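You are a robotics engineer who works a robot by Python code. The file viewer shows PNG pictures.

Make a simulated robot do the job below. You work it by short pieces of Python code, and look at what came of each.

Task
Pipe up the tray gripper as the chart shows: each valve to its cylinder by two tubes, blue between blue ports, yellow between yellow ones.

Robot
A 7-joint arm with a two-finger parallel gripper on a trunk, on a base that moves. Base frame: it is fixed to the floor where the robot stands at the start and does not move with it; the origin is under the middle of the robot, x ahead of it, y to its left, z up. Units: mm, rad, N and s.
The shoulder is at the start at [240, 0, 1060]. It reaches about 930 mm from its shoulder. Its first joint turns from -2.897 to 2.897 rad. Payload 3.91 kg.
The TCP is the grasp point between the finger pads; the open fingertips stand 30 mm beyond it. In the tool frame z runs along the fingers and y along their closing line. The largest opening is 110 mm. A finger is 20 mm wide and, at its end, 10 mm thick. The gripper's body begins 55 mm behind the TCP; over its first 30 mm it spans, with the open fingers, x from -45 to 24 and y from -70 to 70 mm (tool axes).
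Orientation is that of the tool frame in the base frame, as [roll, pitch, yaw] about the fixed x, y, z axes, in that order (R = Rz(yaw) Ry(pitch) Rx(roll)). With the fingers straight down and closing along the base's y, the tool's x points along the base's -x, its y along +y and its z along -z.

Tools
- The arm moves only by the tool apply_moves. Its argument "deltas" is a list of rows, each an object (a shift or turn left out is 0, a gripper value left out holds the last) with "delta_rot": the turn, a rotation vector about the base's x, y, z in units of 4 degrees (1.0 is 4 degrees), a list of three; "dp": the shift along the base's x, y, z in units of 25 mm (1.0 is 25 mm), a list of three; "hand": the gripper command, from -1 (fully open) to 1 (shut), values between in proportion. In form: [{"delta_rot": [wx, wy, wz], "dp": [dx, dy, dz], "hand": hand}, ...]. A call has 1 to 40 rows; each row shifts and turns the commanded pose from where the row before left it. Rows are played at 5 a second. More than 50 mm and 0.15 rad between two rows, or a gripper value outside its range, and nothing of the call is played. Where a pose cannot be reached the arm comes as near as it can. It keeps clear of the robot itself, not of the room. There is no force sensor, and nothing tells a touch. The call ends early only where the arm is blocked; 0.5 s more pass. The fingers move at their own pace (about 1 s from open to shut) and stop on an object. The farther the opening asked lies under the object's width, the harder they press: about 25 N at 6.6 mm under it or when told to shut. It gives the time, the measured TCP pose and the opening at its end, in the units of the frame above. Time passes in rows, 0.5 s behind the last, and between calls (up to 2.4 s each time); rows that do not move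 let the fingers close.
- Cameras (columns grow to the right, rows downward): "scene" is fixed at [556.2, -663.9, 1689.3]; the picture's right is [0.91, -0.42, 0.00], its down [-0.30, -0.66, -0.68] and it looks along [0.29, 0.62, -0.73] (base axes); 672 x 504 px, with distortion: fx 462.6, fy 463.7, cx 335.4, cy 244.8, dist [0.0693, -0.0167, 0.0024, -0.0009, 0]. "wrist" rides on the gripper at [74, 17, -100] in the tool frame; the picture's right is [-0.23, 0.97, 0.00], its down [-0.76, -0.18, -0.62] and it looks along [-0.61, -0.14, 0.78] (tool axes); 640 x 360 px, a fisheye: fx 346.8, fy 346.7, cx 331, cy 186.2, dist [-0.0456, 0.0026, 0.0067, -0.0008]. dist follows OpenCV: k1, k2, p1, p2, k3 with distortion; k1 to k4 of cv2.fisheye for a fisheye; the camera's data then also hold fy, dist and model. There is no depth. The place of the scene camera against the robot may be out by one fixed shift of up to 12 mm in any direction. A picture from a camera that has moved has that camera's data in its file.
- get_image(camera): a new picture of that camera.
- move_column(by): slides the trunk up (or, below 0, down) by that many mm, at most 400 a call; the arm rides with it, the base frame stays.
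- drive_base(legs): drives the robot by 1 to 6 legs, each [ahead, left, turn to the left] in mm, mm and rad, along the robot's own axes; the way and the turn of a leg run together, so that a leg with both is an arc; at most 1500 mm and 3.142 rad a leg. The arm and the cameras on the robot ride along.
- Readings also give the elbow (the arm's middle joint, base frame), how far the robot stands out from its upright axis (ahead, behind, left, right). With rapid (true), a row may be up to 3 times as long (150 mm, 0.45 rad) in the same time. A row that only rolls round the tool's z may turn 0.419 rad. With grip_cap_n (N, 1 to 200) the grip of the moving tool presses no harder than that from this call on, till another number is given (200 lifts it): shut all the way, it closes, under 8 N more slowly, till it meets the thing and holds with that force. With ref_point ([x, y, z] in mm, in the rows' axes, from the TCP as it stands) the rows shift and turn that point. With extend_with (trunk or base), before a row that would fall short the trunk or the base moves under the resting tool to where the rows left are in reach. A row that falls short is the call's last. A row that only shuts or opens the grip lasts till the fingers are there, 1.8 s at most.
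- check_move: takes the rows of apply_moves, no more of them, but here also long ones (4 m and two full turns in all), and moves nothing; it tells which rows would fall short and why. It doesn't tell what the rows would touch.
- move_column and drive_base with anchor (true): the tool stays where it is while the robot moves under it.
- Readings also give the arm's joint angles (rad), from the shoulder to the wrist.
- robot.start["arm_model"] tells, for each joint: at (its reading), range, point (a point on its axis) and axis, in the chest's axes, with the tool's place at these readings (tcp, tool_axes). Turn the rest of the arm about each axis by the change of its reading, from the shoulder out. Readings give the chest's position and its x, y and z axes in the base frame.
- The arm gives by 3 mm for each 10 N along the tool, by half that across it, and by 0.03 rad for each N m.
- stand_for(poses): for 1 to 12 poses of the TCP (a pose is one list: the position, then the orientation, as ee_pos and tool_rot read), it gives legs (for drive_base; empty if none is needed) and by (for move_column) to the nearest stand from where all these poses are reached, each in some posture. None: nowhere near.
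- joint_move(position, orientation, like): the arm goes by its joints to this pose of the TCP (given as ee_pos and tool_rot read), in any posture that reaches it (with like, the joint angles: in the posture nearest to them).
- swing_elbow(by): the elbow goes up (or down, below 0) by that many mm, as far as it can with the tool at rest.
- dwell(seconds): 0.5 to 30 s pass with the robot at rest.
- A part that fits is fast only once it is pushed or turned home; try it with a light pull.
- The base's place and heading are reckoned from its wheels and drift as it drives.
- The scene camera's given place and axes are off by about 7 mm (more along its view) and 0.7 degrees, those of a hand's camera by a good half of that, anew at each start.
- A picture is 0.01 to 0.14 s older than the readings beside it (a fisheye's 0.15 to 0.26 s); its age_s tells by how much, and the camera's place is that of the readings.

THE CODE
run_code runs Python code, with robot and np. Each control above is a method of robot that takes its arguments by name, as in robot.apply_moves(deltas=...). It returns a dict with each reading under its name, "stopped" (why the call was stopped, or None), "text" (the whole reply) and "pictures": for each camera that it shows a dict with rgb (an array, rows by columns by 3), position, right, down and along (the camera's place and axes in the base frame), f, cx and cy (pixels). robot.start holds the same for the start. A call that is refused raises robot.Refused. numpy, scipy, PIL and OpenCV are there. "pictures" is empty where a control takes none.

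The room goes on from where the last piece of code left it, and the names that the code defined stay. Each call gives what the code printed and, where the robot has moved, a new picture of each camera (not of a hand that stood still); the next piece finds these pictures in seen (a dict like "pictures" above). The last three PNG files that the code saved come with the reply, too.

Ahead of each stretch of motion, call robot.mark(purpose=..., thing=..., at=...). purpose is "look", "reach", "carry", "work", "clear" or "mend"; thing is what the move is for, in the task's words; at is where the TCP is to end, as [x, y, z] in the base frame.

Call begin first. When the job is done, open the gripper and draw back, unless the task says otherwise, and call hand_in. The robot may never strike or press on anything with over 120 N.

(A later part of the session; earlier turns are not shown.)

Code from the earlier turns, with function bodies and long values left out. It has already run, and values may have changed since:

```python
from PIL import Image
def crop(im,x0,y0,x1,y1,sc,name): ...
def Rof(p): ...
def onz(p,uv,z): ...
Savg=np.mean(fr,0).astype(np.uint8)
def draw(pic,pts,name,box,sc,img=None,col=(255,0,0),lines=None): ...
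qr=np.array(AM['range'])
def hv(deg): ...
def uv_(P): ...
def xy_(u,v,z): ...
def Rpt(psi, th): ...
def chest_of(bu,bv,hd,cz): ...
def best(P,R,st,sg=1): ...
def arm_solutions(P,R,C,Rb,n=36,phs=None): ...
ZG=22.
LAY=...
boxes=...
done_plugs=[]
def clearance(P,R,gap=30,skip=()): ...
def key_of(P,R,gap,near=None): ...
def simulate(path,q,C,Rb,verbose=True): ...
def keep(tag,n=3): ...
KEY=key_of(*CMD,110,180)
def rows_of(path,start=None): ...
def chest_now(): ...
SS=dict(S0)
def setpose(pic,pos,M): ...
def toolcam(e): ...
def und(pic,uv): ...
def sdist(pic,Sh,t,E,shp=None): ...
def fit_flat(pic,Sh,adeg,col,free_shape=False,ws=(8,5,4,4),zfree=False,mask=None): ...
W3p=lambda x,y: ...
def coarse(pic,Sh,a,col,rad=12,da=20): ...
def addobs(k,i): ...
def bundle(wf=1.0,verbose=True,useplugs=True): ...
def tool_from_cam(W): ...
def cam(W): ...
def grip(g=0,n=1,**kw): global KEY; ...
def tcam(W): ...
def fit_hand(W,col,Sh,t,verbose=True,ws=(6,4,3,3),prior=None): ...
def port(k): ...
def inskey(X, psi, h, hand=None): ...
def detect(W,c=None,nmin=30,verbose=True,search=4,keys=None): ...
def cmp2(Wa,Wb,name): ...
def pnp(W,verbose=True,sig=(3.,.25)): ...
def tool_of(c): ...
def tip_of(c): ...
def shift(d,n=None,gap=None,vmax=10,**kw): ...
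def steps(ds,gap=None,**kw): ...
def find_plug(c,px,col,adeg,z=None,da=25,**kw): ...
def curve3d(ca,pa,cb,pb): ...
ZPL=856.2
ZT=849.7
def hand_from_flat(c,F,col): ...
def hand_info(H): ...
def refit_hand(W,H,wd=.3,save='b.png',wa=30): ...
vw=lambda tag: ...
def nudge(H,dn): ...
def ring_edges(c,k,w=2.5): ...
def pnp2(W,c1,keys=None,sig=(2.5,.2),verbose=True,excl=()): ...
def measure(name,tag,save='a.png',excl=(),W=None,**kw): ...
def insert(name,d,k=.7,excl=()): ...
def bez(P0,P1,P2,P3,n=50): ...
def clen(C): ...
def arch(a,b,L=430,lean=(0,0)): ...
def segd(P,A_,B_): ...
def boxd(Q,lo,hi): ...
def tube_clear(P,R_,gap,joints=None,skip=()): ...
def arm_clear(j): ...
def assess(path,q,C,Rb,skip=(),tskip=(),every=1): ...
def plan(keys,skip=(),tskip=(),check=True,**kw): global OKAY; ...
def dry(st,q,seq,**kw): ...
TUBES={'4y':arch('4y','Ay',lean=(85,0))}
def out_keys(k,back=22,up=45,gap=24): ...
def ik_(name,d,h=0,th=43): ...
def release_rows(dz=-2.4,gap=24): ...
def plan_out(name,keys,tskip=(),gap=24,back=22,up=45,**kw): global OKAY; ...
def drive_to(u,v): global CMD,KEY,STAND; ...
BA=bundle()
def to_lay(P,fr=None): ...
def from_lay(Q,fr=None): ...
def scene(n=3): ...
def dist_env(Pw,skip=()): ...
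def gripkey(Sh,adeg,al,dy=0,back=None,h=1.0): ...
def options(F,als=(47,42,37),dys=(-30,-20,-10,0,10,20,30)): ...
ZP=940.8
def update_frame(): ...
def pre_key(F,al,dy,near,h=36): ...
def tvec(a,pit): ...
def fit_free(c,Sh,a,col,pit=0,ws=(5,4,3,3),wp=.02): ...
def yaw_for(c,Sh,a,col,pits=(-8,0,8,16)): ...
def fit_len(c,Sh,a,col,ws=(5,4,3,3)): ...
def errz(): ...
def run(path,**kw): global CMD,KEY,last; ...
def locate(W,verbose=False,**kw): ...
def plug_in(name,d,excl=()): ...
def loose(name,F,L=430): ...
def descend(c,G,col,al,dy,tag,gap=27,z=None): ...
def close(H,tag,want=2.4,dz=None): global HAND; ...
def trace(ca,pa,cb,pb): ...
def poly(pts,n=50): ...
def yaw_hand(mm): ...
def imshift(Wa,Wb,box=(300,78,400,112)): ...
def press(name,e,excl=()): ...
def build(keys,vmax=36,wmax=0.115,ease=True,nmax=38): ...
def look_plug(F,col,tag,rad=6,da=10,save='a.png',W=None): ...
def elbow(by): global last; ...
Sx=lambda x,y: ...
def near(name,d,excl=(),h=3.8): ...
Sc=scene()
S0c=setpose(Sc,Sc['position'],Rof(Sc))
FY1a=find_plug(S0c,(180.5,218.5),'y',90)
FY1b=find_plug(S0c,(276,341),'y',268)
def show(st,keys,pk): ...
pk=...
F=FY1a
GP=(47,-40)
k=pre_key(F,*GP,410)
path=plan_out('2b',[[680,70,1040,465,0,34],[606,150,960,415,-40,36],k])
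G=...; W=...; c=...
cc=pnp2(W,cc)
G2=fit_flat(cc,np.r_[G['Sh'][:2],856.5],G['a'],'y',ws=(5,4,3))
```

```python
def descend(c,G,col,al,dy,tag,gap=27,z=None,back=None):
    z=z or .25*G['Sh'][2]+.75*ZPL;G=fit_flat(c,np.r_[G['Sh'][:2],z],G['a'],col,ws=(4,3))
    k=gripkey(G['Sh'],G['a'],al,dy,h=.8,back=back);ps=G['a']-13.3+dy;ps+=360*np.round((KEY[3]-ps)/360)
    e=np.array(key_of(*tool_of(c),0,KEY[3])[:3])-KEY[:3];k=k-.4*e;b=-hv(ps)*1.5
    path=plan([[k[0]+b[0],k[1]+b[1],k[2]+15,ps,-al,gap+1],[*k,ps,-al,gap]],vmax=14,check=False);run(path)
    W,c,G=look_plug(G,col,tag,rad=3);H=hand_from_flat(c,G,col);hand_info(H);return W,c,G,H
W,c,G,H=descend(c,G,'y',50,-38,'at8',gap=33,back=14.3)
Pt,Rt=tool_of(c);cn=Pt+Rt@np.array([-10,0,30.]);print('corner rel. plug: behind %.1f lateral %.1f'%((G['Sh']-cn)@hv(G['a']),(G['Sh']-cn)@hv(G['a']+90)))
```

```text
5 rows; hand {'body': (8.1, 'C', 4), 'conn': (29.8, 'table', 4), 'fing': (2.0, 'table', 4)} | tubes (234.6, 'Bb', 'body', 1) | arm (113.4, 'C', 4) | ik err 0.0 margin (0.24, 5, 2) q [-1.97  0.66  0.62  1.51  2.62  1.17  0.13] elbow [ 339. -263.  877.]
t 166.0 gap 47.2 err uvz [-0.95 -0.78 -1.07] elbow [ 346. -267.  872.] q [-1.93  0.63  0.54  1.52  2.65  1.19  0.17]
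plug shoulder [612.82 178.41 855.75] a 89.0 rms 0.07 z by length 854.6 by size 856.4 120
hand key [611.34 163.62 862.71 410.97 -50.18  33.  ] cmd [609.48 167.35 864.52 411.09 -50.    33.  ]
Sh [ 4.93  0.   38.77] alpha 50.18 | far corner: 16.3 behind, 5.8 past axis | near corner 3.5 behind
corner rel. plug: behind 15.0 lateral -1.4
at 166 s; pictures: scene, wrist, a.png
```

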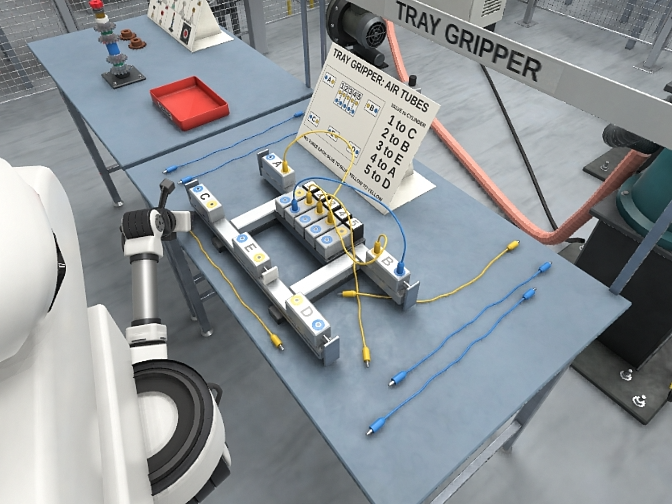

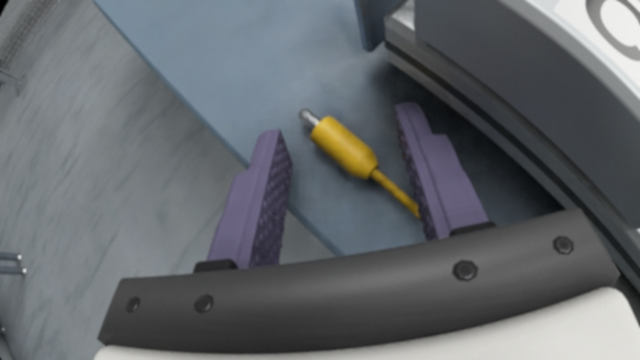

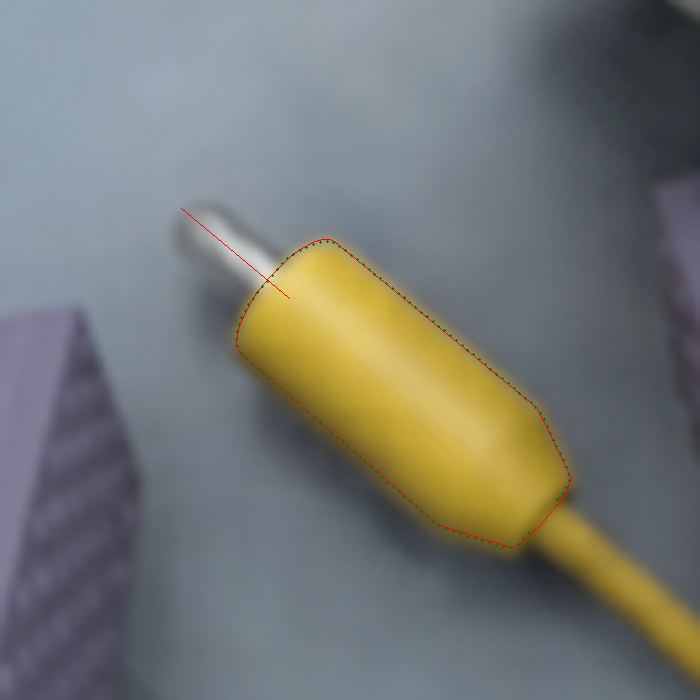

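```python
grip(0);W=keep('grip8');H2=dict(H);H2['Sh']=H['Sh']+4*H['t'];nudge(H2,.9)
Sh,t=refit_hand(W,H2,save='b.png');H2.update(Sh=Sh,t=t);hand_info(H2)
```

```text
t 166.9 stopped None gap 12.7 q [-1.929, 0.634, 0.543, 1.515, 2.644, 1.194, 0.169] elbow [ 348.37 -268.54  873.6 ] chest z 1143.9
slide 2.19 lateral -0.04 toward camera 0.76 yaw 1.8 tilt -0.0 rms 0.08 n 123
Sh [10.16  0.56 42.46] alpha 50.18 | far corner: 22.5 behind, 7.5 past axis | near corner 9.7 behind
at 167 s; pictures: scene, wrist, b.png
```

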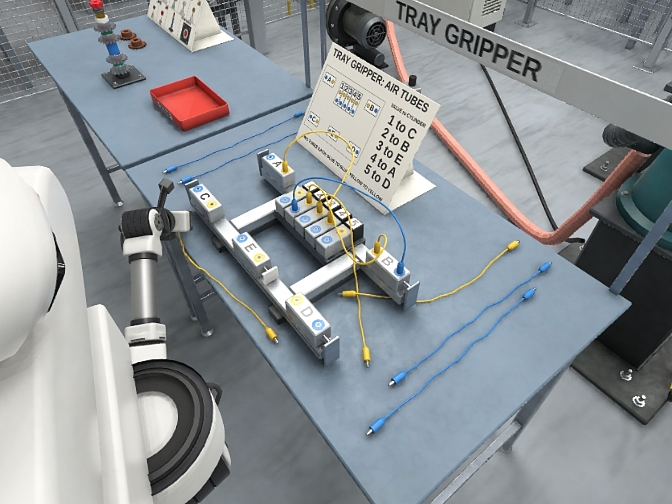

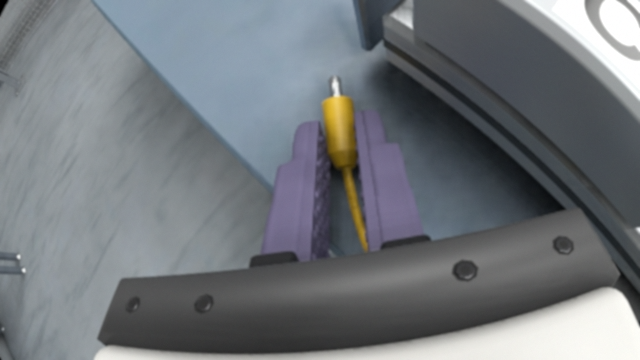

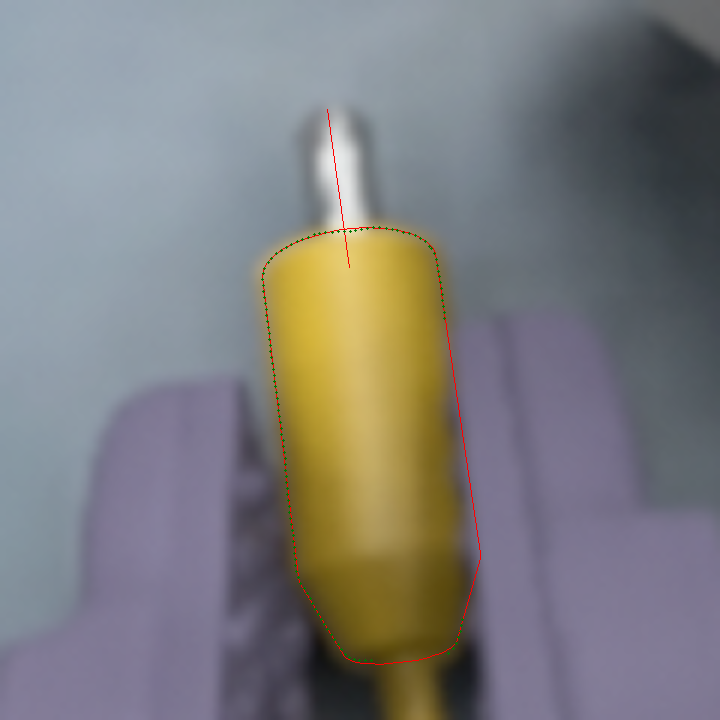

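```python
def set_past(H,val):
    t=H['t'];n=np.array([t[2],0,-t[0]]);n/=np.linalg.norm(n);past=-(np.array([-10,0,30.])-H['Sh'])@n
    r=H['Sh']-toolcam(BA['e'])['position'];H['Sh']=H['Sh']+r*(val-past)/(r@n)
HAND=H2;HAND['W']=W;set_past(HAND,7.0);hand_info(HAND)
k=inskey(port('Cy'),485,16);print(k)
robot.mark(purpose='carry',thing='yellow tube end to yellow port of cylinder C',at=[float(x) for x in port('Cy')+[0,0,30]])
path=plan([[603,158,905,411,-48,0],[600,115,985,430,-20,0],[640,80,1018,470,24,0],k])
if OKAY: run(path);W,c,d=measure('Cy','pre_Cy');cmp2(HAND['W'],W,'b.png')
```

```text
Sh [ 9.93  0.52 42.97] alpha 50.18 | far corner: 22.7 behind, 7.0 past axis | near corner 9.9 behind
[661.4749741813225, 80.65133437984036, 993.2609145072827, 485, 39.823710416130616, 0]
21 rows; hand {'body': (12.3, 'C', 0), 'fing': (17.1, 'table', 0)} | tubes (197.2, '4y', 'fing', 20) | arm (123.1, 'C', 0) | ik err 49.7 margin (0.0, 6, 9) q [-1.81  1.41  0.95  0.72  1.45  1.97 -1.45] elbow [ 386. -148. 1106.]
check: would fall short: row 18, 19, 20 (row 18: joint 6 at its end (1 is at the shoulder); short by 8.0 mm and 0.105 rad; no clear posture reaches the last pose from here; it does with the base 71.0 mm ahead and 71.0 to the left; it does with the tool turned by [0.454, 0.087, 0.244] rad about the base axes; with extend_with the robot looks for a place from which the rows are in reach)
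at 167 s; pictures: scene, wrist
```

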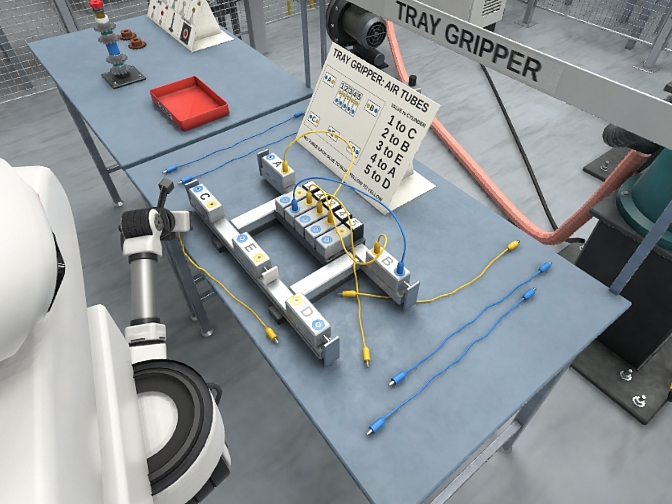

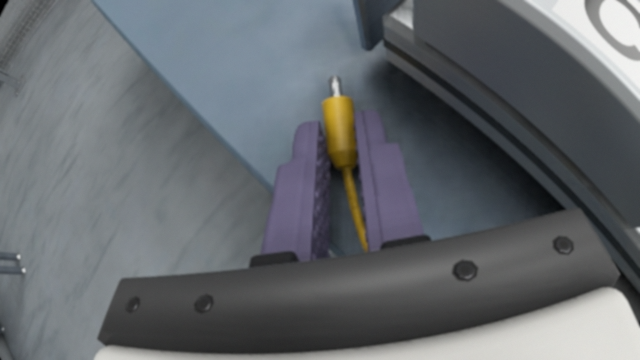

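```python
for dd in(505,520,535):
    k=inskey(port('Cy'),dd,16);print(dd)
    path=plan([[603,158,905,411,-48,0],[598,110,980,435,-22,0],[640,75,1012,dd-25,24,0],k])
```

```text
505
23 rows; hand {'body': (12.4, 'C', 0), 'fing': (17.3, 'table', 0)} | tubes (198.2, 'Bb', 'fing', 22) | arm (123.1, 'C', 0) | ik err 4.9 margin (0.0, 6, 9) q [-1.86  1.38  0.97  0.77  1.43  1.78 -1.72] elbow [ 370. -148. 1096.]
check: every row is in reach
520
25 rows; hand {'body': (12.3, 'C', 0), 'fing': (17.1, 'table', 0)} | tubes (194.2, 'Bb', 'fing', 24) | arm (122.9, 'C', 0) | ik err 3.3 margin (0.0, 6, 10) q [-1.98  1.28  0.95  1.07  1.51  1.64 -2.06] elbow [ 326. -156. 1060.]
check: every row is in reach
535
27 rows; hand {'body': (12.2, 'C', 0), 'fing': (17.1, 'table', 0)} | tubes (191.0, 'Bb', 'fing', 26) | arm (122.9, 'C', 0) | ik err 2.8 margin (0.0, 6, 10) q [-2.07  1.2   0.96  1.3   1.63  1.52 -2.38] elbow [ 298. -168. 1033.]
check: every row is in reach
at 167 s; pictures: scene, wrist
```

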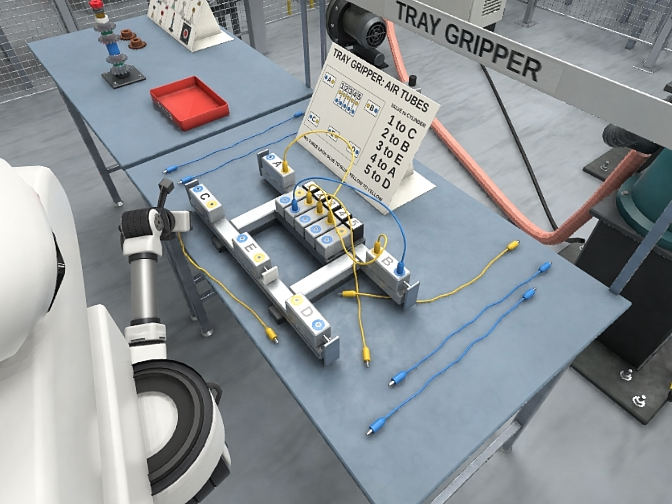

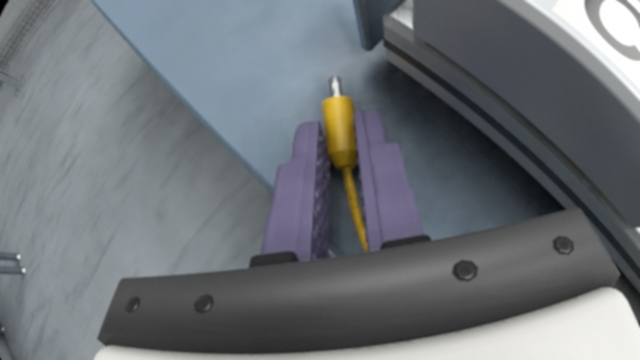

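```python
k=inskey(port('Cy'),520,16)
path=plan([[603,158,905,411,-48,0],[598,110,980,440,-22,0],[640,75,1012,497,24,0],k])
if OKAY: run(path);W,c,d=measure('Cy','pre_Cy');cmp2(HAND['W'],W,'b.png')
```

```text
25 rows; hand {'body': (12.2, 'C', 0), 'fing': (17.1, 'table', 0)} | tubes (194.2, 'Bb', 'fing', 24) | arm (122.9, 'C', 0) | ik err 3.6 margin (0.0, 6, 10) q [-1.98  1.27  0.93  1.07  1.53  1.65 -2.06] elbow [ 328. -157. 1057.]
check: every row is in reach
t 172.3 gap 12.6 err uvz [ 0.69 -0.66 -2.16] elbow [ 323. -158. 1060.] q [-2.    1.28  0.98  1.08  1.49  1.62 -2.06]
pnp2 {'Ab': 64, 'Cb': 30, 'Cy': 64, 'Eb': 64, 'Ey': 64, '1y': 31, '3b': 64, '4b': 62} shift [-2.48  2.52  0.66] rot [ 0.08 -0.71  0.38] bias [0.13 0.11] med 0.09 sd [0.12 0.14 0.11]
tip - port [-1.89  1.22 13.86] (away from camera -2.20, sideways 0.50) axis deg [0.73 1.68]
at 172 s; pictures: scene, wrist, a.png, b.png
```

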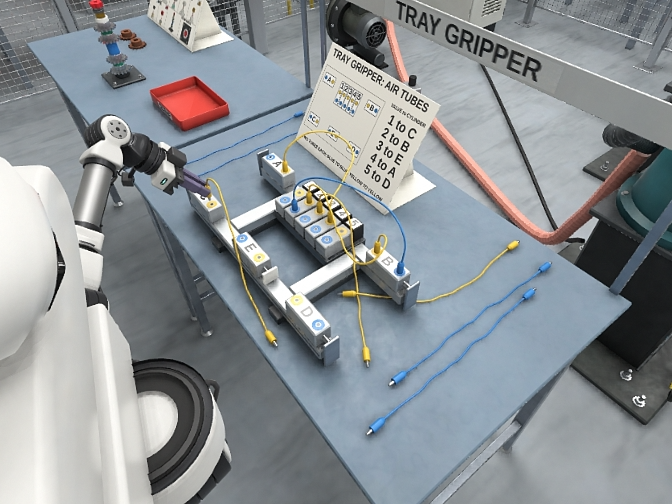

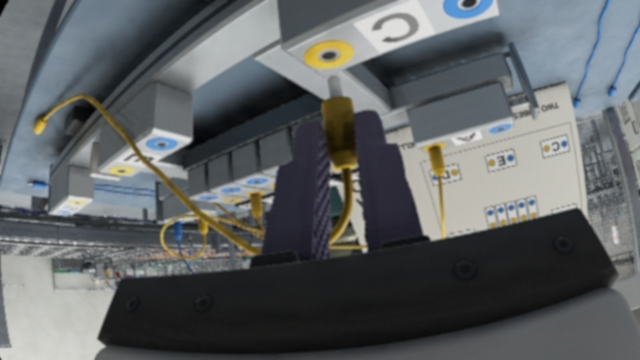

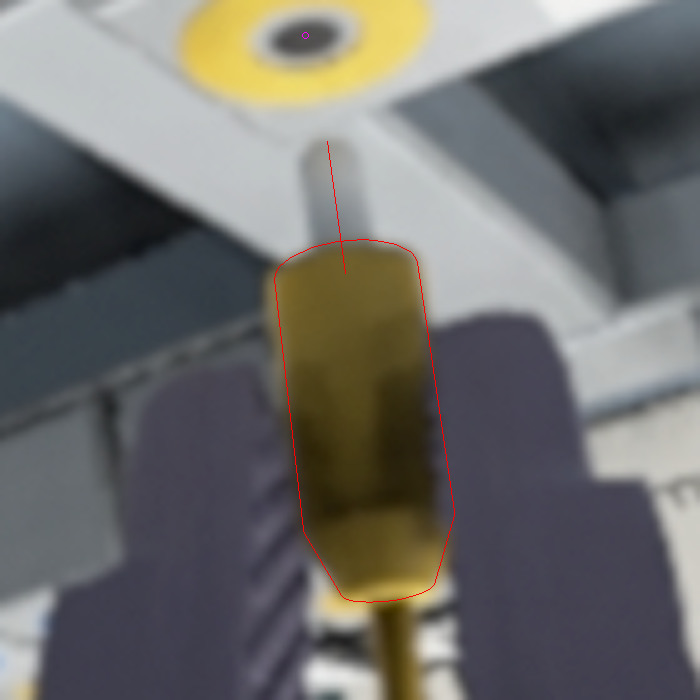

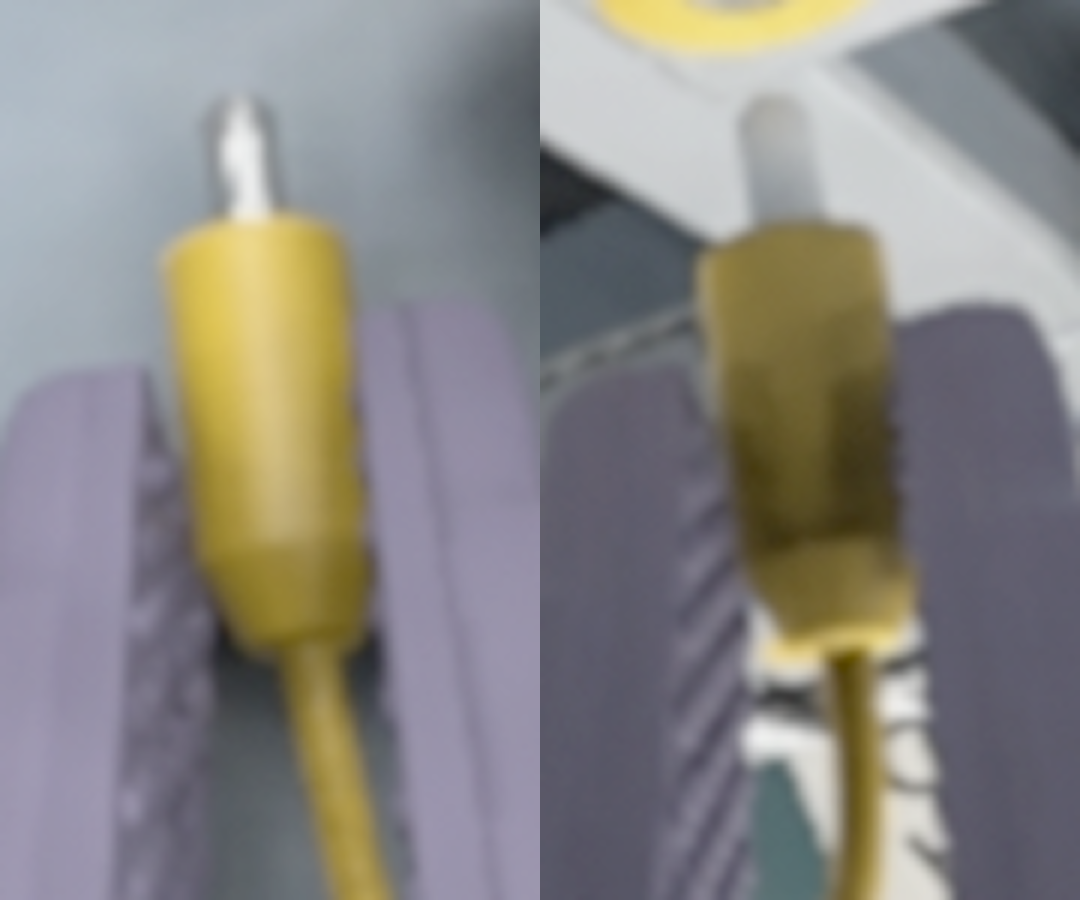

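```python
e=plug_in('Cy',d)
```

```text
t 173.2 gap 12.6 err uvz [-0.12 -1.1  -2.7 ] elbow [ 322. -157. 1057.] q [-2.    1.27  0.98  1.08  1.5   1.61 -2.05]
pnp2 {'Ab': 63, 'Cb': 47, 'Cy': 61, 'Eb': 64, 'Ey': 64, '1y': 37, '3b': 62, '4b': 64} shift [-0.69  0.91  0.32] rot [-0.25 -0.06  0.02] bias [0.15 0.08] med 0.09 sd [0.12 0.12 0.1 ]
tip - port [-0.24 -0.28  5.06] (away from camera -0.12, sideways -0.35) axis deg [0.8  1.34]
t 174.5 gap 12.6 err uvz [ 0.21 -0.08 -0.24] elbow [ 325. -157. 1049.] q [-2.    1.25  0.99  1.08  1.5   1.6  -2.04]
pnp2 {'Ab': 64, 'Cb': 64, 'Cy': 56, 'Eb': 48, 'Ey': 62, '1y': 42, '3b': 63} shift [-2.01  1.03 -0.11] rot [-0.43 -0.06 -0.05] bias [0.17 0.11] med 0.10 sd [0.13 0.12 0.09]
tip - port [ 0.78 -0.31 -5.87] (away from camera 0.84, sideways -0.03) axis deg [1.11 1.42]
t 175.7 gap 12.6 err uvz [0.23 0.43 6.59] elbow [ 322. -159. 1047.] q [-2.    1.24  0.99  1.08  1.5   1.58 -2.02]
pnp2 {'Ab': 64, 'Cb': 64, 'Cy': 52, 'Eb': 41, 'Ey': 64, '1b': 25} shift [-1.83  1.73  0.07] rot [-0.12 -0.35 -0.18] bias [0.18 0.1 ] med 0.10 sd [0.15 0.13 0.09]
tip - port [  0.99   0.35 -14.51] (away from camera 0.81, sideways 0.67) axis deg [1.64 1.41]
t 176.5 gap 12.6 err uvz [ 0.09 -0.15 -1.7 ] elbow [ 325. -161. 1049.] q [-2.    1.24  1.    1.07  1.5   1.59 -2.03]
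pnp2 {'Ab': 59, 'Cb': 64, 'Cy': 52, 'Eb': 40, 'Ey': 64, '1b': 22} shift [-2.65  2.04 -2.42] rot [-0.31 -0.02  0.32] bias [0.16 0.09] med 0.10 sd [0.15 0.14 0.09]
tip - port [  0.95   0.42 -14.59] (away from camera 0.74, sideways 0.72) axis deg [1.36 1.51]
HOLDS [-0.07  0.08] 0.998 pull err -1.7
at 176 s; pictures: scene, wrist, a.png, b.png
```

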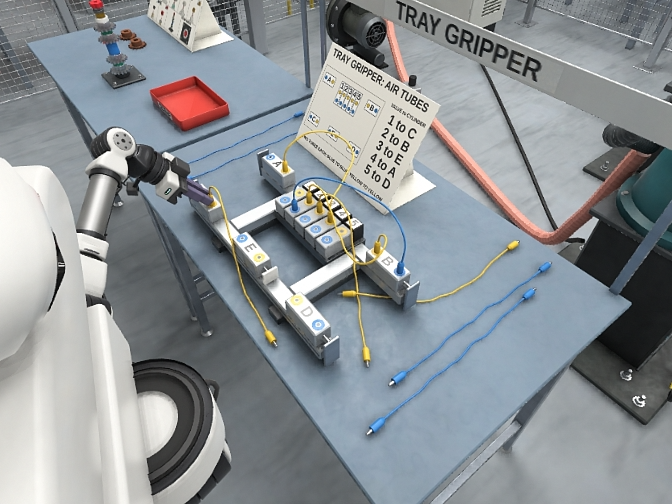

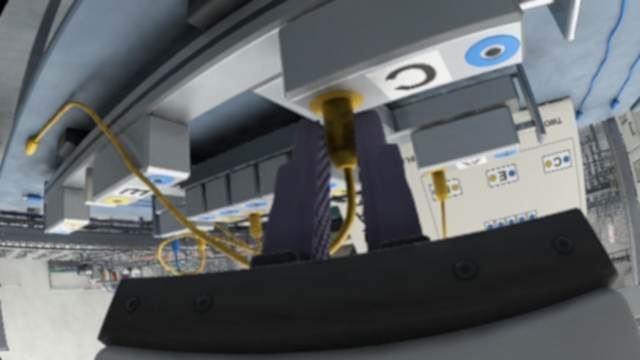

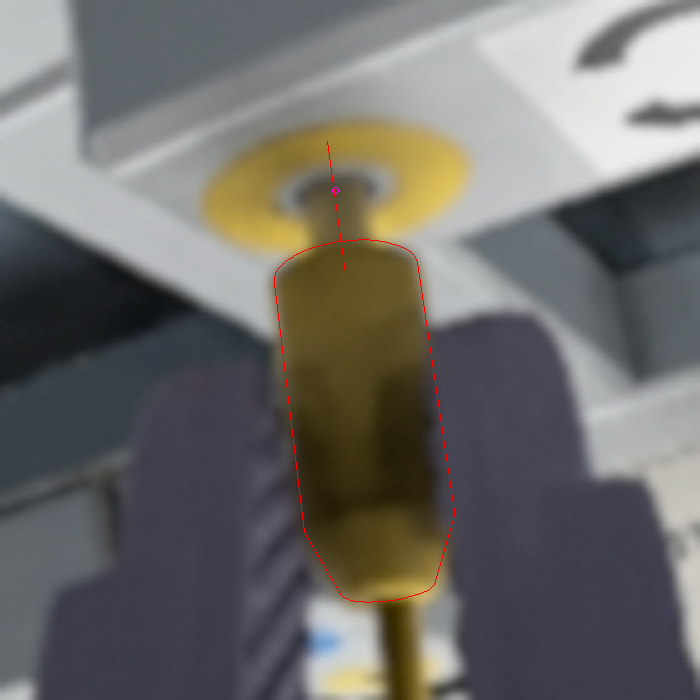

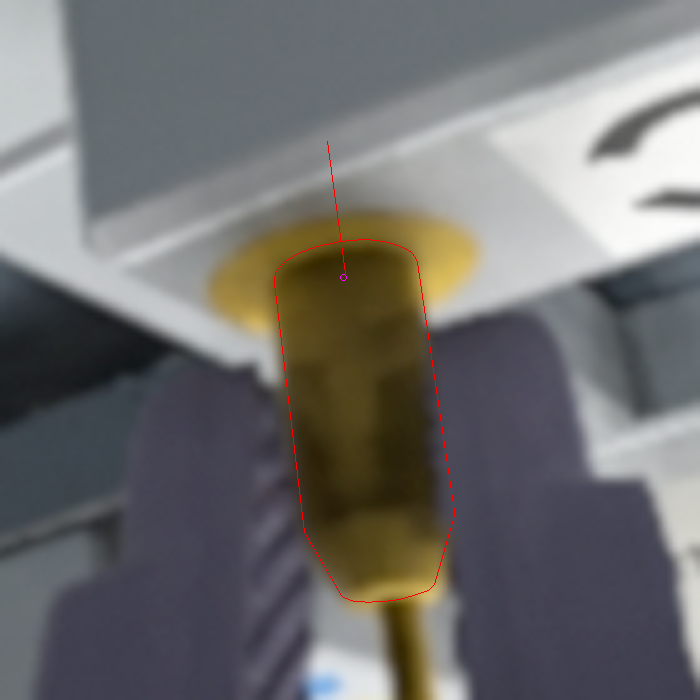

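```python
for k,v in TUBES.items(): print(k, np.round([uv_(p) for p in np.array(v)[::max(1,len(v)//6)]]).tolist())
```

```text
4y [[799.0, -346.0, 971.0], [834.0, -346.0, 1029.0], [900.0, -329.0, 1055.0], [955.0, -279.0, 1060.0], [952.0, -208.0, 1054.0], [909.0, -156.0, 1034.0], [874.0, -136.0, 981.0]]
3y [[808.0, -305.0, 971.0], [817.0, -324.0, 1001.0], [815.0, -355.0, 987.0], [798.0, -395.0, 948.0], [765.0, -444.0, 900.0], [712.0, -500.0, 863.0], [637.0, -562.0, 854.0]]
Bb [[777.0, -255.0, 971.0], [793.0, -272.0, 1031.0], [827.0, -334.0, 1052.0], [851.0, -404.0, 1055.0], [836.0, -473.0, 1051.0], [809.0, -532.0, 1034.0], [773.0, -555.0, 981.0]]
By [[818.0, -264.0, 971.0], [814.0, -295.0, 1015.0], [789.0, -354.0, 1002.0], [758.0, -404.0, 969.0], [740.0, -467.0, 961.0], [759.0, -512.0, 994.0], [789.0, -487.0, 982.0]]
at 176 s; pictures: none, as the robot has not moved
```

```python
Sc=scene();crop(Sc['rgb'],130,130,500,400,3,'a.png');W=keep('cyhold');Image.fromarray(W['rgb']).save('b.png')
for k,v in TUBES.items(): print(k, np.round(np.array(v)[::max(1,len(v)//6)]).tolist())
F=find_plug(Sc,(272,338),'y',264)
draw(Sc,[F['Sh'],F['Sh']-30*hv(F['a']),F['Sh']+14*hv(F['a'])],'c.png',(235,300,315,370),10)
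```

```text
4y [[857.0, -153.0, 971.0], [891.0, -145.0, 1029.0], [952.0, -113.0, 1055.0], [993.0, -52.0, 1060.0], [974.0, 17.0, 1054.0], [920.0, 57.0, 1034.0], [882.0, 69.0, 981.0]]
3y [[857.0, -111.0, 971.0], [870.0, -127.0, 1001.0], [875.0, -158.0, 987.0], [868.0, -201.0, 948.0], [847.0, -256.0, 900.0], [808.0, -323.0, 863.0], [749.0, -401.0, 854.0]]
Bb [[815.0, -69.0, 971.0], [834.0, -82.0, 1031.0], [882.0, -135.0, 1052.0], [921.0, -198.0, 1055.0], [923.0, -268.0, 1051.0], [909.0, -332.0, 1034.0], [881.0, -363.0, 981.0]]
By [[857.0, -69.0, 971.0], [860.0, -100.0, 1015.0], [850.0, -163.0, 1002.0], [831.0, -219.0, 969.0], [828.0, -284.0, 961.0], [856.0, -323.0, 994.0], [880.0, -292.0, 982.0]]
plug shoulder [ 598.14 -284.1   856.2 ] a 265.9 rms 0.14 26
at 176 s; pictures: a.png, b.png, c.png
```

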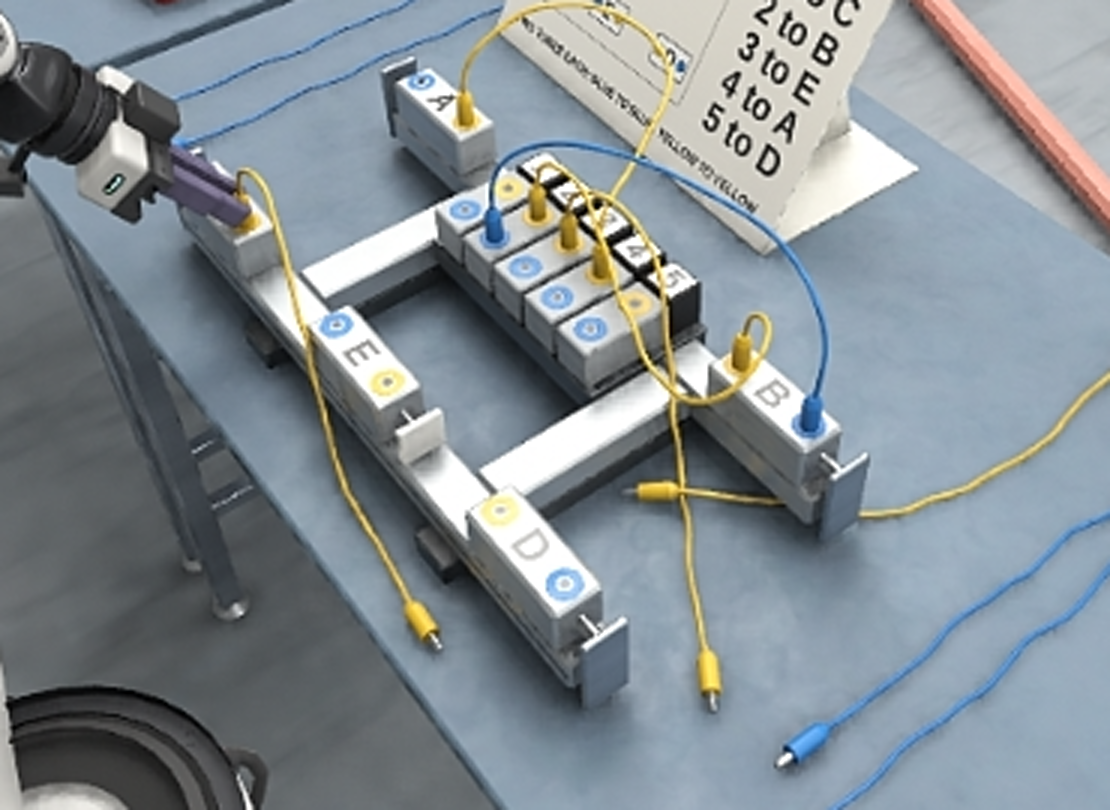

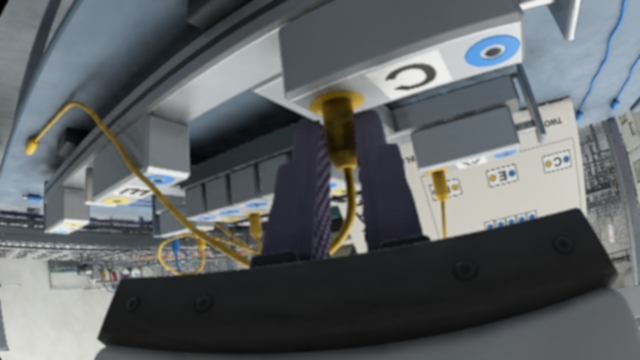

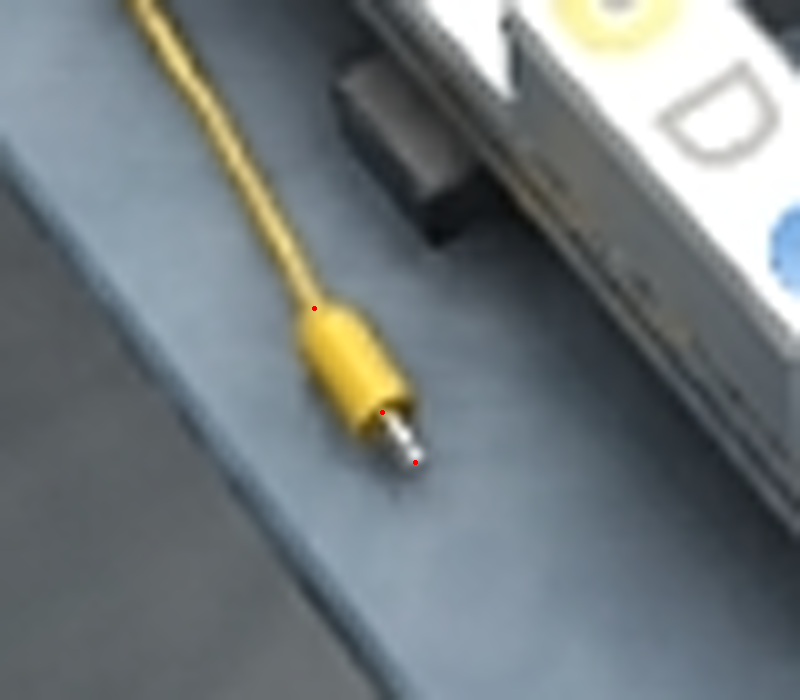

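```python
cw=cam(W)
ps=[(130+x/3,130+y/3) for x,y in [(241,180),(255,172),(275,215),(292,275),(310,355),(330,440),(345,495),(380,550),(410,600)]]
pw=[(350,180),(348,225),(335,250),(290,268),(250,262),(200,238),(160,200),(125,155),(95,115),(78,103),(55,115),(35,140)]
trace(Sc,ps,cw,pw)
options(F,als=(50,46,42),dys=(10,20,25,30,35))
print(HAND['Sh'],HAND['t'])
```

```text
[210. 190.] [[673.0, 65.0, 984.0], [663.0, 34.0, 1010.0]]
[215. 187.] [[684.0, 58.0, 991.0], [677.0, 38.0, 1008.0]]
[222. 202.] [[669.0, -5.0, 1000.0]]
[227. 222.] [[658.0, -41.0, 972.0]]
[233. 248.] [[643.0, -79.0, 927.0]]
[240. 277.] [[627.0, -121.0, 880.0]]
[245. 295.] [[614.0, -161.0, 865.0]]
[257. 313.] [[611.0, -213.0, 856.0]]
[267. 330.] []
50 10:body/E -16 | 20:body/E -5 | 25:body/E -0 | 30:body/E 4 | 35:fing/f2 7
46 10:body/E -17 | 20:body/E -5 | 25:body/E -1 | 30:body/E 4 | 35:fing/f2 6
42 10:body/E -17 | 20:body/E -5 | 25:body/E -1 | 30:body/E 3 | 35:fing/f2 6
[ 9.93  0.52 42.97] [0.64 0.03 0.77]
at 176 s; pictures: none, as the robot has not moved
```

```python
done_plugs.append('Cy')
TUBES['Cy']=poly([(668,69,971),(670,58,995),(670,35,1010),(669,-5,1000),(658,-41,972),(643,-79,927),(627,-121,880),(614,-161,860),(608,-213,854),(600,-250,856)])
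GP=(46,33);k=pre_key(F,*GP,300);print(np.round(k,1))
wp=[[600,-10,1075,440,5,32],[575,-170,1040,350,-30,32]]
path=plan_out('Cy',wp+[k])
qq=assess(build([path[-1][3]]*1+[path[-1][3]]),np.array(last['joint angles']),*chest_now()) if False else None
for d in (190,195,200,205,210):
    H0=dict(HAND);kk=inskey(port('1y'),d,16);R_=Rpt(kk[3],45);kk2=inskey(port('1y'),d,-14)
    P=xy_(*kk2[:3])-ZG*R_[:,2];cl=clearance(P,R_,13,());print(d,{n:v for n,v in cl.items() if v[0]<35},tube_clear(P,R_,24,skip=('Cy',)))
```

```text
[ 598.  -265.   899.5  298.9  -46.    32. ]
36 rows; hand {'body': (14.7, 'E', 35), 'fing': (17.7, 'f2', 35)} | tubes (8.7, 'Cy', 'fing', 0) | arm (120.9, 'E', 35) | ik err 0.0 margin (0.09, 6, 9) q [-2.49  1.07  1.52  2.08  1.23  1.58  1.2 ] elbow [ 187. -238.  974.]
check: would fall short: row 17, 18, 19, 20, 21, 22, 23, 24, 25, 26, 27, 28, 29, 30, 31, 32, 33, 34, 36 (row 17: the arm would meet the robot's body; short by 6.0 mm and 0.07 rad; the last pose is in reach with the trunk moved by -300.0 mm; with extend_with the robot looks for a place from which the rows are in reach)
190 {'fing': (9.3, 'valves')} (10.0, 'Bb', 'body')
195 {'body': (34.6, 'p2b'), 'fing': (9.3, 'valves')} (6.2, 'Bb', 'body')
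200 {'body': (33.2, 'p2b'), 'fing': (8.6, 'p2y')} (2.8, 'Bb', 'body')
205 {'body': (32.3, 'p2b'), 'fing': (6.5, 'p2y')} (-1.4, 'Bb', 'fing')
210 {'body': (31.5, 'p2b'), 'fing': (4.3, 'p2y')} (-4.6, 'Bb', 'fing')
at 176 s; pictures: scene, wrist
```

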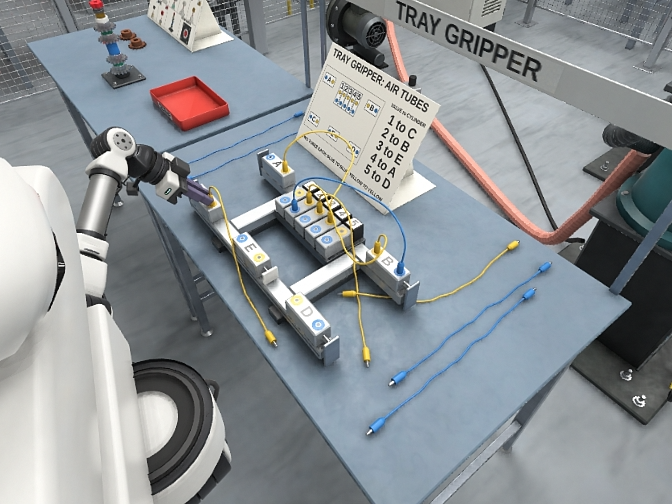

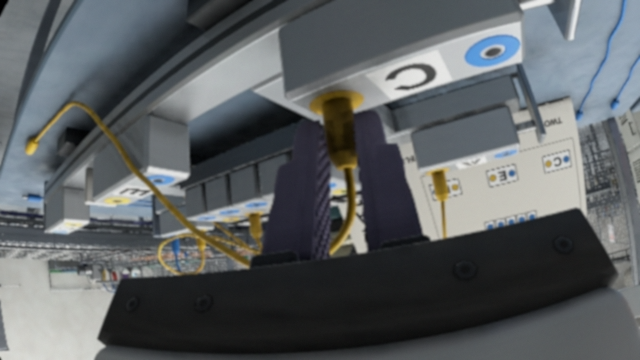

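```python
kY=gripkey(F['Sh'],F['a'],46,33);RY=Rpt(F['a']-13.3+33,-46);PY=xy_(*kY)-ZG*RY[:,2]
def desc(P,R_,st):
    C,Rb=chest_of(*st);o=arm_solutions(P,R_,C,Rb)
    return [(round(x[0],2),int(x[1]),x[2],np.round(x[3],1).tolist(),np.round(uv_(x[4])).tolist()) for x in o if x[0]>0.1]
for st in [(128,-451,-13.3,1146),(120,-40,-13.3,1146),(60,-100,-13.3,1146)]:
    print(st)
    for x in desc(PY,RY,st): print('  ',x)
```

```text
(128, -451, -13.3, 1146)
   (0.11, -50, 1, [-2.5, 0.7, 1.4, 2.1, 1.5, 1.9, 1.2], [243.0, -301.0, 871.0])
   (0.11, -50, -1, [-2.5, 0.7, 1.4, 2.1, -1.6, -1.9, -2.0], [243.0, -301.0, 871.0])
   (0.26, -40, 1, [-2.5, 0.8, 1.5, 2.1, 1.4, 1.8, 1.2], [214.0, -278.0, 905.0])
   (0.26, -40, -1, [-2.5, 0.8, 1.5, 2.1, -1.7, -1.8, -1.9], [214.0, -278.0, 905.0])
   (0.35, -30, 1, [-2.5, 1.0, 1.6, 2.1, 1.3, 1.6, 1.2], [192.0, -255.0, 945.0])
   (0.35, -30, -1, [-2.5, 1.0, 1.6, 2.1, -1.8, -1.6, -1.9], [192.0, -255.0, 945.0])
   (0.36, -20, 1, [-2.5, 1.1, 1.7, 2.1, 1.2, 1.5, 1.3], [178.0, -235.0, 989.0])
   (0.36, -20, -1, [-2.5, 1.1, 1.7, 2.1, -1.9, -1.5, -1.9], [178.0, -235.0, 989.0])
   (0.38, -10, 1, [-2.5, 1.3, 1.7, 2.1, 1.1, 1.3, 1.3], [171.0, -217.0, 1035.0])
   (0.38, -10, -1, [-2.5, 1.3, 1.7, 2.1, -2.0, -1.3, -1.8], [171.0, -217.0, 1035.0])
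   (0.42, 0, 1, [-2.4, 1.4, 1.8, 2.1, 1.0, 1.2, 1.4], [173.0, -201.0, 1084.0])
   (0.42, 0, -1, [-2.4, 1.4, 1.8, 2.1, -2.1, -1.2, -1.7], [173.0, -201.0, 1084.0])
   (0.46, 10, 1, [-2.4, 1.6, 1.9, 2.1, 0.9, 1.1, 1.5], [183.0, -190.0, 1132.0])
   (0.46, 10, -1, [-2.4, 1.6, 1.9, 2.1, -2.2, -1.1, -1.6], [183.0, -190.0, 1132.0])
   (0.46, 20, 1, [-2.3, 1.7, 2.0, 2.1, 0.7, 1.0, 1.6], [200.0, -182.0, 1179.0])
   (0.46, 20, -1, [-2.3, 1.7, 2.0, 2.1, -2.4, -1.0, -1.5], [200.0, -182.0, 1179.0])
   (0.33, 30, 1, [-2.3, 1.8, 2.1, 2.1, 0.6, 0.9, 1.8], [225.0, -178.0, 1222.0])
   (0.28, 30, -1, [-2.3, 1.8, 2.1, 2.1, -2.6, -0.9, -1.4], [225.0, -178.0, 1222.0])
   (0.21, 40, 1, [-2.2, 2.0, 2.2, 2.1, 0.3, 0.8, 2.0], [257.0, -179.0, 1262.0])
   (0.21, 140, -1, [-0.6, 2.0, -2.2, 2.1, 1.8, -1.6, 0.1], [665.0, -353.0, 1262.0])
   (0.24, 150, -1, [-0.5, 1.8, -2.1, 2.1, 1.7, -1.8, 0.2], [687.0, -376.0, 1222.0])
(120, -40, -13.3, 1146)
(60, -100, -13.3, 1146)
at 176 s; pictures: none, as the robot has not moved
```

```python
print(qr.T)
def vpath(path,st):
    C,Rb=chest_of(*st);C0,R0=chest_now();M=R0@Rb.T
    return [(C0+M@(P-C),M@R_,g,d) for P,R_,g,d in path]
def ride(k,st):
    # key of the tool after the base went to st with the arm riding
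    C,Rb=chest_of(*st);C0,R0=chest_now();M=Rb@R0.T;R_=Rpt(k[3],k[4]);P=xy_(*k[:3])-ZG*R_[:,2]
    return key_of(C+M@(P-C0),ortho_(M@R_),k[5],k[3])
def ortho_(M):
    u,s,vt=np.linalg.svd(M);return u@vt
def thin(path,n=40):
    idx=np.unique(np.round(np.linspace(0,len(path)-1,n)).astype(int));return [path[i] for i in idx]
def vcheck(lead,st,keys,anchor=False):
    p0=build([KEY]+lead);k0=lead[-1] if anchor else ride(lead[-1],st)
    p1=build([k0]+keys);pv=vpath(p1,st)
    pp=thin(p0,3)+thin(pv,37)
    t=robot.check_move(deltas=rows_of(pp))['text']
    q=simulate(p0,np.array(last['joint angles']),*chest_now(),False)[0][-1]
    print(st,'start',np.round(k0[:3]));q=assess(p1,q,*chest_of(*st),every=3,tskip=('Cy',));print('   ',t[:330]);return q
lead=out_keys(KEY)
kg=[*kY,298.9,-46,32]
k1=inskey(port('1y'),190,16)
for st in [(20,-451,-13.3,1146),(20,-300,-13.3,1146),(20,-150,-13.3,1146),(-20,-40,-13.3,1146)]:
    try: vcheck(lead,st,[[560,-100,1060,380,-20,32],kg,[600,-270,1000,290,-30,0],[720,-120,1090,230,20,0],k1])
    except Exception as e: print(st,e)
```

```text
[[-2.86 -1.15 -2.57  0.03 -2.86 -2.01 -3.  ]
 [ 2.86  2.16  2.57  2.57  2.86  2.01  3.  ]]
(20, -451, -13.3, 1146) start [ 522.   89. 1046.]
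49 rows; hand {'body': (17.9, 'E', 30), 'fing': (16.7, 'f2', 27)} | tubes (19.8, 'Bb', 'fing', 48) | arm (130.8, 'E', 30) | ik err 60.0 margin (0.0, 7, 47) q [-1.58  1.55  1.47  1.13  1.6   0.96  3.  ] elbow [ 364. -162. 1141.]
    would fall short: row 23, 39, 40 (row 23: the arm would meet the robot's body; short by 26.0 mm and 0.122 rad; another posture of the arm reaches the last pose; with extend_with the robot looks for a place from which the rows are in reach)
(20, -300, -13.3, 1146) start [ 522.  240. 1046.]
49 rows; hand {'body': (17.9, 'E', 30), 'fing': (16.6, 'f2', 27)} | tubes (19.8, 'Bb', 'fing', 48) | arm (130.8, 'E', 30) | ik err 0.0 margin (0.07, 4, 24) q [-1.63  1.56  1.51  1.61  1.87  1.    2.67] elbow [ 347.   -6. 1145.]
    would fall short: row 22 (row 22: the arm would meet the robot's body; short by 5.0 mm and 0.017 rad; another posture of the arm reaches the last pose; with extend_with the robot looks for a place from which the rows are in reach)
(20, -150, -13.3, 1146) start [ 522.  390. 1046.]
49 rows; hand {'body': (17.9, 'E', 30), 'fing': (16.6, 'f2', 27)} | tubes (19.8, 'Bb', 'fing', 48) | arm (130.8, 'E', 30) | ik err 129.5 margin (0.0, 4, 19) q [-1.5   1.64  1.57  1.88  2.04  1.08  2.22] elbow [ 390.  128. 1172.]
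    would fall short: row 18, 19, 20, 21, 22, 23, 24, 25, 26, 27 (row 18: joint 4 at its end (1 is at the shoulder); short by 7.0 mm and 0.052 rad; another posture of the arm reaches the last pose; with extend_with the robot looks for a place from which the rows are in reach)
(-20, -40, -13.3, 1146) start [ 482.  500. 1046.]
49 rows; hand {'body': (17.9, 'E', 30), 'fing': (16.2, 'f2', 27)} | tubes (19.8, 'Bb', 'fing', 48) | arm (130.8, 'E', 30) | ik err 30.4 margin (0.0, 4, 22) q [-1.24  1.71  1.63  1.82  2.07  1.13  1.99] elbow [ 432.  187. 1196.]
    would fall short: row 21, 22, 23, 24, 25 (row 21: joint 4 at its end (1 is at the shoulder); short by 45.0 mm and 0.227 rad; another posture of the arm reaches the last pose; with extend_with the robot looks for a place from which the rows are in reach)
at 176 s; pictures: scene, wrist
```

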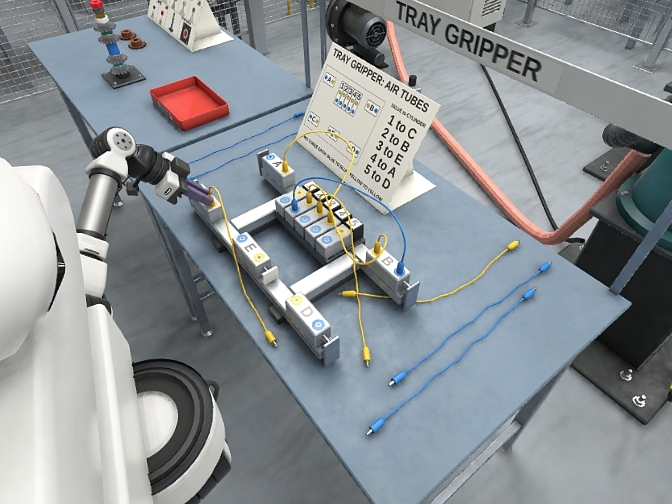

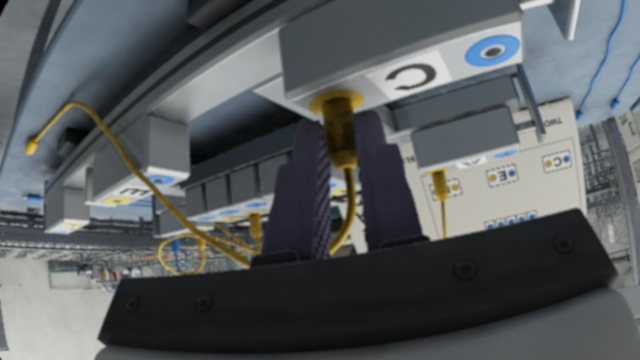

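```python
for st in [(-10,-300,-13.3,1146),(0,-330,-3,1146),(20,-380,7,1146),(-20,-260,-13.3,1146),(60,-451,15,1146)]:
    try: vcheck(lead,st,[[570,-100,1060,380,-20,32],kg,[600,-270,1000,290,-30,0],[720,-120,1090,230,20,0],k1])
    except Exception as e: print(st,e)
```

```text
(-10, -300, -13.3, 1146) start [ 492.  240. 1046.]
49 rows; hand {'body': (17.9, 'E', 30), 'fing': (15.3, 'f2', 27)} | tubes (19.8, 'Bb', 'fing', 48) | arm (130.8, 'E', 30) | ik err 0.0 margin (0.15, 4, 24) q [-1.55  1.57  1.52  1.5   1.85  0.98  2.7 ] elbow [ 346.  -15. 1148.]
    would fall short: row 23 (row 23: the arm would meet the robot's body; short by 29.0 mm and 0.14 rad; another posture of the arm reaches the last pose; with extend_with the robot looks for a place from which the rows are in reach)
(0, -330, -3, 1146) start [ 397.  292. 1046.]
50 rows; hand {'body': (5.2, 'E', 30), 'fing': (4.9, 'table', 30)} | tubes (14.0, 'Bb', 'fing', 48) | arm (97.3, 'E', 30) | ik err 0.0 margin (0.09, 4, 25) q [-1.41  1.57  1.52  1.59  1.88  0.99  2.65] elbow [ 348.    2. 1149.]
    every row is in reach
(20, -380, 7, 1146) start [ 304.  301. 1046.]
51 rows; hand {'body': (10.8, 'E', 30), 'fing': (2.7, 'f2', 30)} | tubes (10.0, 'Bb', 'fing', 48) | arm (119.0, 'E', 30) | ik err 0.0 margin (0.07, 4, 26) q [-1.29  1.57  1.51  1.64  1.87  0.99  2.66] elbow [ 348.   -1. 1147.]
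    every row is in reach
(-20, -260, -13.3, 1146) start [ 482.  280. 1046.]
49 rows; hand {'body': (17.9, 'E', 30), 'fing': (15.2, 'f2', 27)} | tubes (19.8, 'Bb', 'fing', 48) | arm (130.8, 'E', 30) | ik err 0.0 margin (0.1, 4, 23) q [-1.5   1.59  1.54  1.55  1.9   0.99  2.59] elbow [ 351.   19. 1155.]
    every row is in reach
(60, -451, 15, 1146) start [ 246.  263. 1046.]
52 rows; hand {'body': (14.2, 'E', 33), 'fing': (17.3, 'f2', 30)} | tubes (19.8, 'Bb', 'fing', 51) | arm (127.1, 'E', 33) | ik err 0.0 margin (0.09, 4, 27) q [-1.25  1.54  1.49  1.65  1.83  1.    2.77] elbow [ 346.  -33. 1138.]
    every row is in reach
at 176 s; pictures: scene, wrist
```

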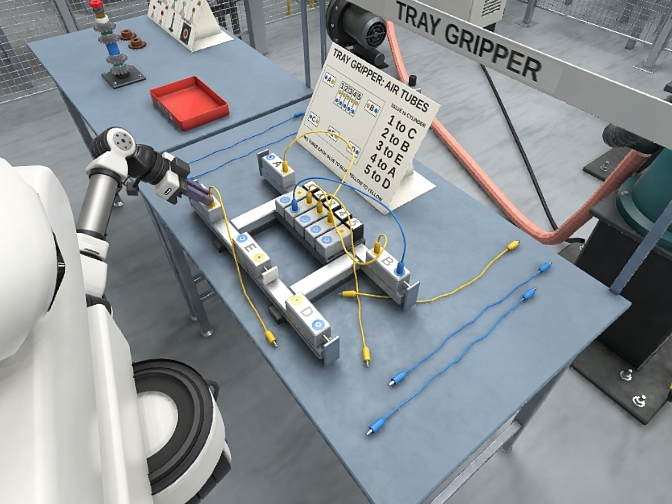

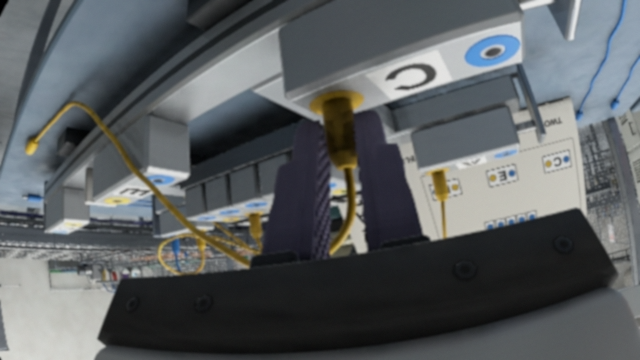

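```python
vcheck(lead,(-40,-260,-13.3,1146),[[570,-100,1060,380,-20,32],kg,[605,-265,1000,290,-30,0],[720,-120,1090,230,20,0],k1])
robot.mark(purpose='clear',thing='yellow tube end seated in port C',at=[float(x) for x in xy_(*lead[-1][:3])])
path=plan_out('Cy',[])
if OKAY:
    run(path)
    robot.mark(purpose='reach',thing='free end of the yellow tube from cylinder C',at=[float(x) for x in PY])
    drive_to(-40,-260)
    W=keep('st3');Image.fromarray(W['rgb']).save('a.png')
```

```text
(-40, -260, -13.3, 1146) start [ 462.  280. 1046.]
49 rows; hand {'body': (16.9, 'E', 30), 'fing': (17.3, 'f2', 27)} | tubes (19.8, 'Bb', 'fing', 48) | arm (129.6, 'E', 30) | ik err 0.0 margin (0.15, 4, 24) q [-1.45  1.59  1.54  1.47  1.88  0.98  2.61] elbow [ 349.   10. 1156.]
    every row is in reach
5 rows; hand {'fing': (18.1, 'C', 0)} | tubes (6.2, 'Cy', 'fing', 0) | arm (181.3, 'pCy', 0) | ik err 0.0 margin (0.32, 6, 4) q [-2.01  1.44  1.04  1.03  1.43  1.69 -2.07] elbow [ 316. -148. 1115.]
check: every row is in reach
t 179.2 gap 32.9 err uvz [-1.27 -1.52 -0.64] elbow [ 324. -148. 1104.] q [-2.    1.4   0.98  1.04  1.48  1.71 -2.08]
t 181.3 stopped None gap 29.9 q [-2.0, 1.403, 0.984, 1.044, 1.485, 1.714, -2.082] elbow [ 156.34   38.47 1106.6 ] chest z 1145.5
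base [ -38.43 -261.27    0.  ] -0.001 key [ 468.6  277.6 1041.2  520.2   34.    30. ]
at 181 s; pictures: scene, wrist, a.png
```

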